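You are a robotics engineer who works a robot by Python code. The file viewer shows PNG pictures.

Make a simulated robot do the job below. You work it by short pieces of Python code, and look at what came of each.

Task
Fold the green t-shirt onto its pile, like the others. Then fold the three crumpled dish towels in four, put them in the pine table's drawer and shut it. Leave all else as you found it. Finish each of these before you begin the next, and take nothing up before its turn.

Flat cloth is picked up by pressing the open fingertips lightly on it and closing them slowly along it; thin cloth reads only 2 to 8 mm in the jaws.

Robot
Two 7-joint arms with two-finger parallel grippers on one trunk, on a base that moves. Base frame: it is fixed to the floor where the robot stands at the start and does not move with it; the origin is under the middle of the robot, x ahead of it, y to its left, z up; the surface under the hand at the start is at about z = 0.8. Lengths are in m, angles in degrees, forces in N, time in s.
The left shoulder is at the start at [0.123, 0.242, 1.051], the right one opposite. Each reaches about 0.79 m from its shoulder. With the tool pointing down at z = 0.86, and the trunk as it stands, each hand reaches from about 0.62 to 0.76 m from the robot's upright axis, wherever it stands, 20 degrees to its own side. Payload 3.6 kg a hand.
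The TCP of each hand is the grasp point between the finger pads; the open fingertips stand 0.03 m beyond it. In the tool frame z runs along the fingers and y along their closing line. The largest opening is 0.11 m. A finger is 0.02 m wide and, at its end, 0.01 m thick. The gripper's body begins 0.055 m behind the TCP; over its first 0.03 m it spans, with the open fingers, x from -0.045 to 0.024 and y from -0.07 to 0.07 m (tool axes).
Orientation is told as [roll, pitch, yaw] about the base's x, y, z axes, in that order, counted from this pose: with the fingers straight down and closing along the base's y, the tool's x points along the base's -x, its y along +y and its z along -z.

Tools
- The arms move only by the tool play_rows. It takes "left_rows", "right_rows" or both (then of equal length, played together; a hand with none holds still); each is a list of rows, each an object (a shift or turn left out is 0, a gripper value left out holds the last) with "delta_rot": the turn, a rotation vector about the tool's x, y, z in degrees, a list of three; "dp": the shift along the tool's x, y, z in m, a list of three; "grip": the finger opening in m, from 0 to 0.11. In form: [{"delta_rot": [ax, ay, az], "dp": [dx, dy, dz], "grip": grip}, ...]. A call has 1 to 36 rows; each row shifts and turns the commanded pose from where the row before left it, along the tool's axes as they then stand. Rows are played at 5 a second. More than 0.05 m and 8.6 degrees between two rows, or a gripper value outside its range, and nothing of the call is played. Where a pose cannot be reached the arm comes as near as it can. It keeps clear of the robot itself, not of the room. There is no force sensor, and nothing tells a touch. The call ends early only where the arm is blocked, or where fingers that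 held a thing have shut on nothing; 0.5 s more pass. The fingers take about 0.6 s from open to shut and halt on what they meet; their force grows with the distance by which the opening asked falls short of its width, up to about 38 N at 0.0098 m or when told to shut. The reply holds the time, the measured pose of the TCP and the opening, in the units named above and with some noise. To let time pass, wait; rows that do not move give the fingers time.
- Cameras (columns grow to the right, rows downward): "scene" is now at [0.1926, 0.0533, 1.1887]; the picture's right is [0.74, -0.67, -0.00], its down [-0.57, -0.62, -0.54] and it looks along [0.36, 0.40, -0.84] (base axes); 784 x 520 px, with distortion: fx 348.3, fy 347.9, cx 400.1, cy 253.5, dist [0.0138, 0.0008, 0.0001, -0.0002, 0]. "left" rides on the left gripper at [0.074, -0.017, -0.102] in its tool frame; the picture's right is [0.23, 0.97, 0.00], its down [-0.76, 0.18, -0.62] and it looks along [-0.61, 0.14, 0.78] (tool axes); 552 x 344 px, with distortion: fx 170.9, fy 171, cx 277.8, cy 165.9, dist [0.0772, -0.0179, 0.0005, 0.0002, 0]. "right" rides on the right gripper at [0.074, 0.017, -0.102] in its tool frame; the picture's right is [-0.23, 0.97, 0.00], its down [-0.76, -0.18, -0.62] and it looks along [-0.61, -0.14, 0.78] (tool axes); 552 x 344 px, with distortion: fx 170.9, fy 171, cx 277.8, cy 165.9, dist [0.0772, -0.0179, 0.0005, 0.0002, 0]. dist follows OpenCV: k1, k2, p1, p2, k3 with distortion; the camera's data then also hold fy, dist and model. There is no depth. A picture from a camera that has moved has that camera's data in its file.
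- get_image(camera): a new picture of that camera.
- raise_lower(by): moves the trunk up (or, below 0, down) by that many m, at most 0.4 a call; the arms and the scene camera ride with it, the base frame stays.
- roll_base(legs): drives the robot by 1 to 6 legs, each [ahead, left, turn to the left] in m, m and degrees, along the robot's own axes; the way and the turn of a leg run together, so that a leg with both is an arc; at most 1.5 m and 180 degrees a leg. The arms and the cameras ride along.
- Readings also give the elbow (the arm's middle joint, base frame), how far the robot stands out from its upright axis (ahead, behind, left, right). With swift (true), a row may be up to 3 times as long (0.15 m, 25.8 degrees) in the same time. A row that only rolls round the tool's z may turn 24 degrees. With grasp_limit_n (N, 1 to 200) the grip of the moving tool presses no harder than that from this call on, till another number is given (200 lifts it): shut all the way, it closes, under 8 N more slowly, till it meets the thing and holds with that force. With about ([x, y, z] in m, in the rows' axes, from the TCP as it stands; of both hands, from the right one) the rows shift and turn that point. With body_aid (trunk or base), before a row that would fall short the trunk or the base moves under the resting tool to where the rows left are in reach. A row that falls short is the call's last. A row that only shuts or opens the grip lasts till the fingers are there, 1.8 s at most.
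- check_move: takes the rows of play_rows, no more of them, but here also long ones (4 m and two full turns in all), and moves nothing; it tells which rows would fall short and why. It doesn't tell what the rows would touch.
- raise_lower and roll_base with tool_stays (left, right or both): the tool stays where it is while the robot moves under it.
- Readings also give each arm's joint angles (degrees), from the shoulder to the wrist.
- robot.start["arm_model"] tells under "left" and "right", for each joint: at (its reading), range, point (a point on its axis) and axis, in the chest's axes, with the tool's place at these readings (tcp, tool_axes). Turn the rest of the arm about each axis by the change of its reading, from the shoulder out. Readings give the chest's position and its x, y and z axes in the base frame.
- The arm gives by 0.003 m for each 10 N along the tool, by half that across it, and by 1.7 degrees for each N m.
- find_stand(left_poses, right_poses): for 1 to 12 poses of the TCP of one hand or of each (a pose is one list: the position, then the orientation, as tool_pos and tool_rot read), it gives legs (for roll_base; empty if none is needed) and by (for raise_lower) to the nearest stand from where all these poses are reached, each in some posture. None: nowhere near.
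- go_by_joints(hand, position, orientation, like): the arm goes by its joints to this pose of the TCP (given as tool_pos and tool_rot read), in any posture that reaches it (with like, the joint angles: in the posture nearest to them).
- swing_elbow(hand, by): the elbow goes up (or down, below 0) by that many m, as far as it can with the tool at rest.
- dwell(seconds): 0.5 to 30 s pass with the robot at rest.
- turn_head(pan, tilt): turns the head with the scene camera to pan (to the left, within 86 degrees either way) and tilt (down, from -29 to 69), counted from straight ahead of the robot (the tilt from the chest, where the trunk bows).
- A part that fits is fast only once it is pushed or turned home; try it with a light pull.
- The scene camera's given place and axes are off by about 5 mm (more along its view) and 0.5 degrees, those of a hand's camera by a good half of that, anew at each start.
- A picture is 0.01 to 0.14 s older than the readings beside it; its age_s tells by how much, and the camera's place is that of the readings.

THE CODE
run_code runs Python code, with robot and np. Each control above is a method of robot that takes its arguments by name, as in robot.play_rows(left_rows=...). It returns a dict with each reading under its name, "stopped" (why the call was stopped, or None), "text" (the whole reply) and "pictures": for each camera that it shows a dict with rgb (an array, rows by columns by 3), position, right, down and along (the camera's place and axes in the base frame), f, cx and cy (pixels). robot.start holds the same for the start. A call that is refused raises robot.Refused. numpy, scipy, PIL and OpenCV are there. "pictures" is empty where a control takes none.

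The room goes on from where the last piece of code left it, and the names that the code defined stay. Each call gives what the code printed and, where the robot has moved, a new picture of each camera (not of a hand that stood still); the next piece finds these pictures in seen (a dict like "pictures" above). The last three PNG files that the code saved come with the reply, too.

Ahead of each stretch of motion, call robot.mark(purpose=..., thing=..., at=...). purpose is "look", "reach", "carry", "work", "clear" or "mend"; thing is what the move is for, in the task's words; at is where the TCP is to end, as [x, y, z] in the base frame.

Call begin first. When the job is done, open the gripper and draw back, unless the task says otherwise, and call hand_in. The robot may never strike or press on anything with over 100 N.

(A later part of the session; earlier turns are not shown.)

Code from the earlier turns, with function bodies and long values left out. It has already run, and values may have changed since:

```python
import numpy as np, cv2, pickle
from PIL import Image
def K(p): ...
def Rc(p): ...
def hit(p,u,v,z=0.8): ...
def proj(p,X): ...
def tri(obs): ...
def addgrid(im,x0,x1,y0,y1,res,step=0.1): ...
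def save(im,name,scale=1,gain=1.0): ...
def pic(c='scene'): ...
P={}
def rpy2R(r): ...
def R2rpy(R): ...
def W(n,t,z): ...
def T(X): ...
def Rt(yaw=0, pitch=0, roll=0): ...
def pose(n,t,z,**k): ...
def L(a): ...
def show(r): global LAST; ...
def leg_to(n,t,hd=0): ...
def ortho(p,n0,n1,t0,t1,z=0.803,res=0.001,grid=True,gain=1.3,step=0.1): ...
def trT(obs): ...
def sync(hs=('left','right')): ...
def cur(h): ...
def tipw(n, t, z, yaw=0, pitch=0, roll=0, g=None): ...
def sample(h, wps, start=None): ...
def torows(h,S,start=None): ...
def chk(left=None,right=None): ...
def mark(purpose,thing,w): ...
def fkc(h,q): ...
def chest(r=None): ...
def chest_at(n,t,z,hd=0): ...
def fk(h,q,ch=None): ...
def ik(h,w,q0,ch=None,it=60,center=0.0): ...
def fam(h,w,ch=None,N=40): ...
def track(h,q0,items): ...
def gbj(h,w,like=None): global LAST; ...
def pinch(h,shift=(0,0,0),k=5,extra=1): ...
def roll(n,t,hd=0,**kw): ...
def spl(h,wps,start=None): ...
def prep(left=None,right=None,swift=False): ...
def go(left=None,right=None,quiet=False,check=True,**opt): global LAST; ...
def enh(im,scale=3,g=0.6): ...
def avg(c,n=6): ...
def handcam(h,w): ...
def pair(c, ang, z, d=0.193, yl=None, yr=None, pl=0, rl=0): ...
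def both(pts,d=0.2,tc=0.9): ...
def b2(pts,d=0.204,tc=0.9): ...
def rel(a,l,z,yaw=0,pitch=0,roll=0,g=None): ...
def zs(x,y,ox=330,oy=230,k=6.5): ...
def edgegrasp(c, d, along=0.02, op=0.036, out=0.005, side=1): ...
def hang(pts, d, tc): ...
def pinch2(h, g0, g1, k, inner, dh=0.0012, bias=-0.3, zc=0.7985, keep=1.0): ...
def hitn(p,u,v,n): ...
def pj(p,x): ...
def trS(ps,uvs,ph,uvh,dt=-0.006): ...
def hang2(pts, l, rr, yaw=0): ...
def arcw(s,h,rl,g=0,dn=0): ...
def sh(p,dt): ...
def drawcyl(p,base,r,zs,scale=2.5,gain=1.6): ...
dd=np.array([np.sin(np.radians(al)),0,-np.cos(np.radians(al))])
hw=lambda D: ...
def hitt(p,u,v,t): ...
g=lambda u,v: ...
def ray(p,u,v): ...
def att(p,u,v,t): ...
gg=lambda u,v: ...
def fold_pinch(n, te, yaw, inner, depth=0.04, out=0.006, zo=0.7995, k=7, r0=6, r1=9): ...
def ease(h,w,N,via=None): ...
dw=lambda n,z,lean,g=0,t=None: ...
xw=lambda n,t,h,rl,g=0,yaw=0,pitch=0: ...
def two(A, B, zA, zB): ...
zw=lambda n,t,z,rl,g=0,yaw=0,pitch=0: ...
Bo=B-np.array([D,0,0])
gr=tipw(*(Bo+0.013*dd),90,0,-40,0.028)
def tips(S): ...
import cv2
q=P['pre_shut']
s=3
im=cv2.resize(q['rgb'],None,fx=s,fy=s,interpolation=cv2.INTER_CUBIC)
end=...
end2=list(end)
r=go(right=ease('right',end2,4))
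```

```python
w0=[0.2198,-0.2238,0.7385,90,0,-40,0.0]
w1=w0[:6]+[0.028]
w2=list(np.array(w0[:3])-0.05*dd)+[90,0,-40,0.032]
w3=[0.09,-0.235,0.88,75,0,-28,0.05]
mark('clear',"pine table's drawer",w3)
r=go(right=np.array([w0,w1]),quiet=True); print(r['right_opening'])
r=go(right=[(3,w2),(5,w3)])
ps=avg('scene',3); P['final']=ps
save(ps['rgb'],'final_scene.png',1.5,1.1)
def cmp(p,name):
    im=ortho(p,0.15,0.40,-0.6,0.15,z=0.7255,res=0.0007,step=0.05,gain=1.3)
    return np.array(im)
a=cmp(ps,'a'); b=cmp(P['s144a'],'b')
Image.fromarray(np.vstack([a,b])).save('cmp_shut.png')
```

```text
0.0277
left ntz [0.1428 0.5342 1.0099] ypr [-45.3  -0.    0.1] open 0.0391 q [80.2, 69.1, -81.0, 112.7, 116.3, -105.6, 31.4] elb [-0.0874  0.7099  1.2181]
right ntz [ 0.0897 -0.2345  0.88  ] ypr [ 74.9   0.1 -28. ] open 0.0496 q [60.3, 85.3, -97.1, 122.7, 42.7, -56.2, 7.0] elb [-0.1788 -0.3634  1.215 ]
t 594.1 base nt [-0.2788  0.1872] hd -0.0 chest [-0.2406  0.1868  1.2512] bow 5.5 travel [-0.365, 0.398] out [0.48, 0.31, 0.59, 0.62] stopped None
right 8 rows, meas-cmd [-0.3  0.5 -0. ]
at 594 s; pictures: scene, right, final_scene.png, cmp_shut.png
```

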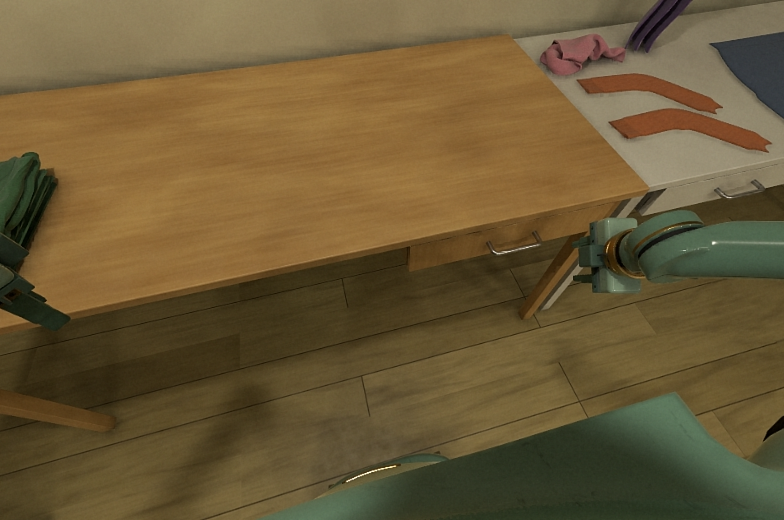

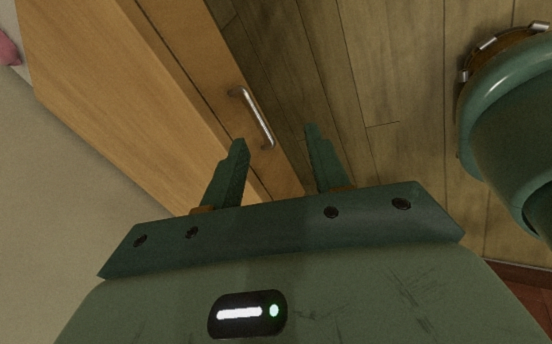

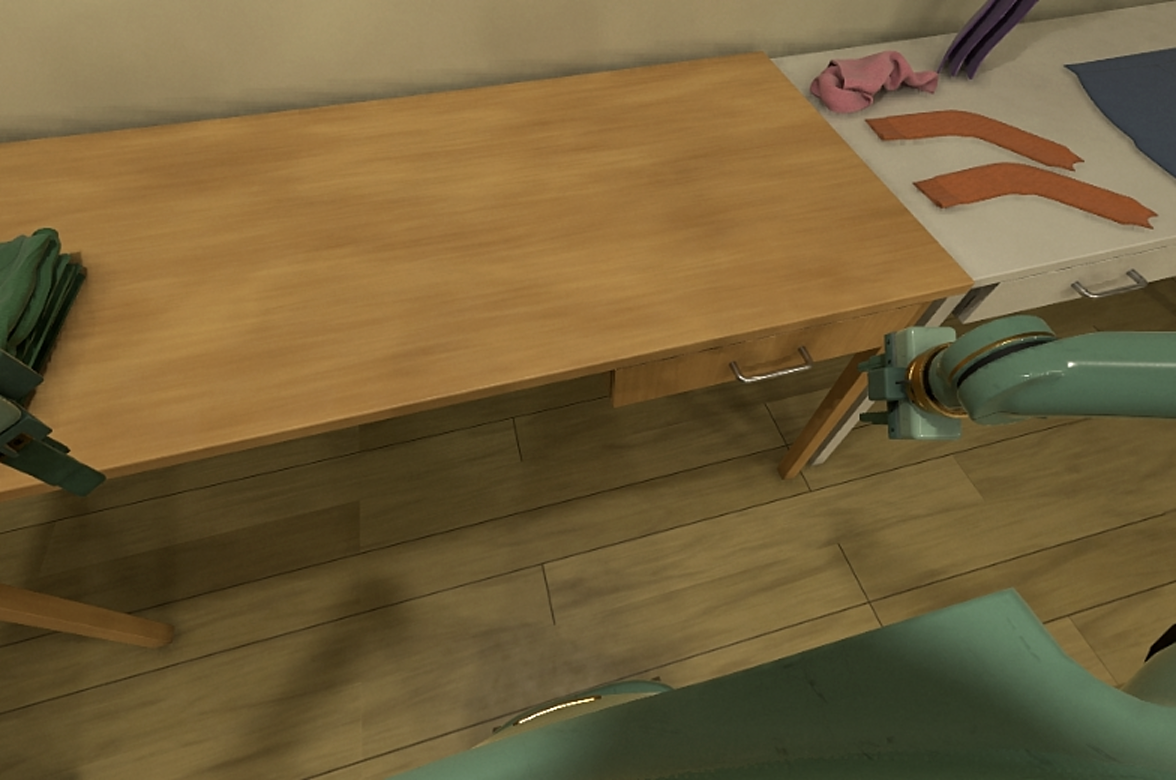

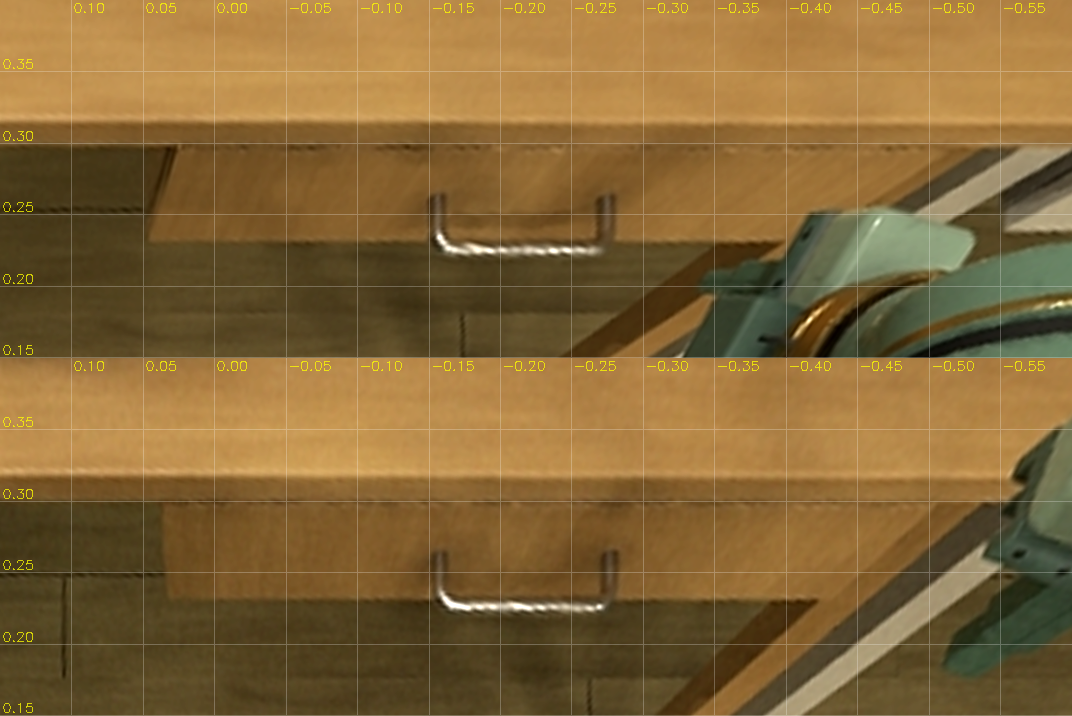

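```python
q=pic('left'); save(q['rgb'],'final_left.png',2,1.2)
ps=P['final']; save(ps['rgb'][100:360,0:200],'final_pile.png',3,1.3)
print([k for k in P])
```

```text
['s0', 'l0', 'r0', 's1', 'l1', 'r1', 's2', 'l2', 'r2', 's3', 'l3', 'r3', 's4', 's5', 'l5', 's6', 's7', 'l7', 'r7', 's8', 's9', 'l9', 'r9', 's10', 'r10', 'l10', 's11', 'r11', 'l11', 's12', 'r12', 'l12', 'r13', 'l13', 's14', 'r14', 'l14', 's15', 'r15', 'l15', 's16', 'r16', 'l16', 'r17', 'l17', 's17', 's18', 'r18', 'l18', 's19', 'r19', 'l19', 's20', 'r20', 'l20', 's21', 'r21', 's22', 'r22', 's23', 'r23', 'l23', 's24', 'r24', 'l24', 's25', 'r25', 'l25', 'l26', 'l27', 's28', 'r28', 'l28', 's29', 'r29', 'r30', 's31', 'r31', 'l31', 's32', 'r32', 'l32', 's33', 'r33', 'l33', 's34', 'r34', 'l34', 's35', 'r35', 'r36', 's37', 'r37', 's38', 'r38', 's60', 'r60', 'l60', 's61', 'r61', 'l61', 's62', 'r62', 'l62', 's63', 'r63', 'l63', 's64', 'r64', 'l64', 's65', 'r65', 'l65', 's66', 'l66', 'l67', 's68', 'r68', 's69', 'r69', 'l69', 's70', 'r70', 'l70', 's71', 'r71', 'r72', 'r73', 's74', 's75', 'l75', 'r75', 's76', 'l76', 'r76', 's77', 'l77', 'r77', 's78', 'l78', 'r78', 's79', 'l79', 'l80', 'l81', 'l82', 'r82', 's82', 'l83', 'r83', 's83', 'l84', 's84', 'l85', 's85', 'l86', 's86', 'l87', 'l88', 's88', 'r88', 'l89', 's89', 'l90', 's90', 'l91', 's91', 'l92', 'l93', 's93', 's94', 'l94', 'r94', 's95', 'l95', 's96', 'r96', 'r97', 'r98', 's98', 's99', 'r99', 's100', 'r100', 's101', 'l101', 'r101', 's102', 'r102', 'l102', 's103', 'l103', 'r103', 's104', 'l104', 'r104', 's105', 'l105', 'l106', 'l107', 's107', 'l108', 's108', 'l109', 's109', 'l110', 's110', 'r111', 's111', 'r112', 's112', 'l112', 's113', 'r113', 's114', 'l114', 'l115', 'l116', 's116', 's117', 'l117', 's118', 'r118', 'l118', 'r119', 'r126', 's126', 'r127', 'r128', 's129',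 'r129', 'l129', 's131', 'r131', 'l131', 's132', 'r132', 'l132', 's133', 'r133', 'l133', 'r135', 's135', 'r136a', 'r136', 'r137', 's137', 'l137', 'r138', 's138', 'r139', 's139', 'r141', 's141', 's144a', 'r144', 's144', 'r146', 'r147', 's147', 's150', 's151', 'r151', 's151b', 'r151b', 'r154', 'r155a', 'r155', 's156', 'r156', 'l156', 's157', 'r157', 's158', 'r158', 's159a', 'r159a', 's159', 'r159', 's160', 'r160', 's161', 's162', 'r162', 's163', 's164', 'r164', 's165', 'r165', 's166', 'r166', 'r167', 's167', 'r168', 's168', 'r169', 's169', 'r170', 'r171', 's171', 'r173', 's173', 'r174', 's174', 'r175', 's175', 'r176', 's176', 'r177', 's177', 'r178a', 'r178', 's178', 'r179', 's179', 's180', 'r180', 'r181a', 'r181', 's181', 's182', 'r182', 'l182', 's183', 'r183', 's184', 'r184', 's185a', 'r185', 's185', 's186', 'l186', 's188', 'l188', 'r189', 's189', 'r190', 's190', 'r190b', 's191', 'r191', 's193', 'r193', 'l193', 's194', 'r194', 'r195a', 's195a', 'l195', 'pre_shut', 'near_shut', 'shut', 'final']
at 594 s; pictures: final_left.png, final_pile.png
```

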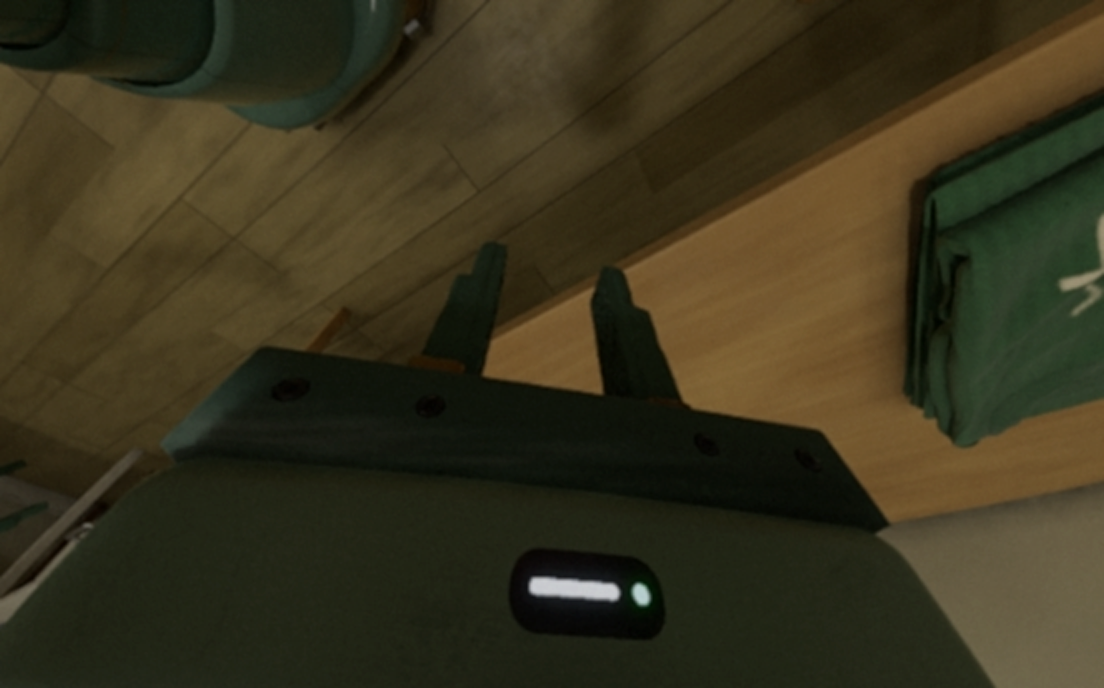

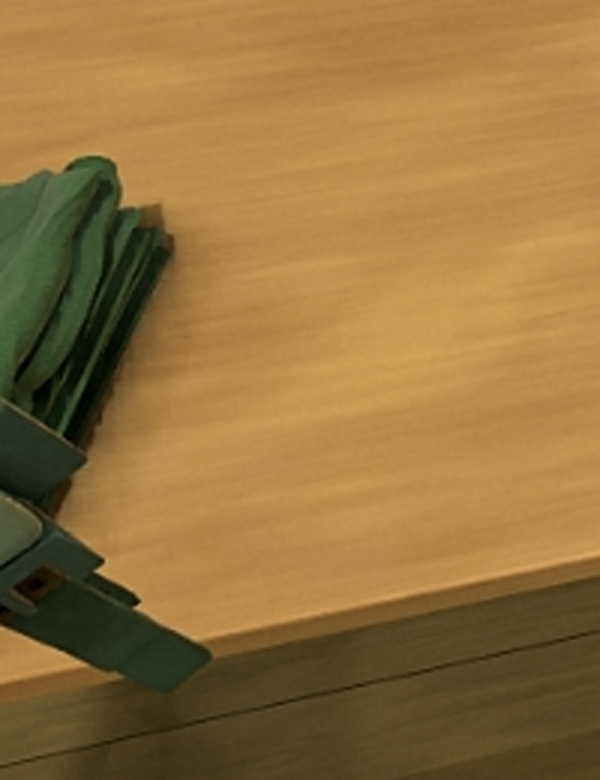

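Request:
hand_in()

```text
Handed in.
```

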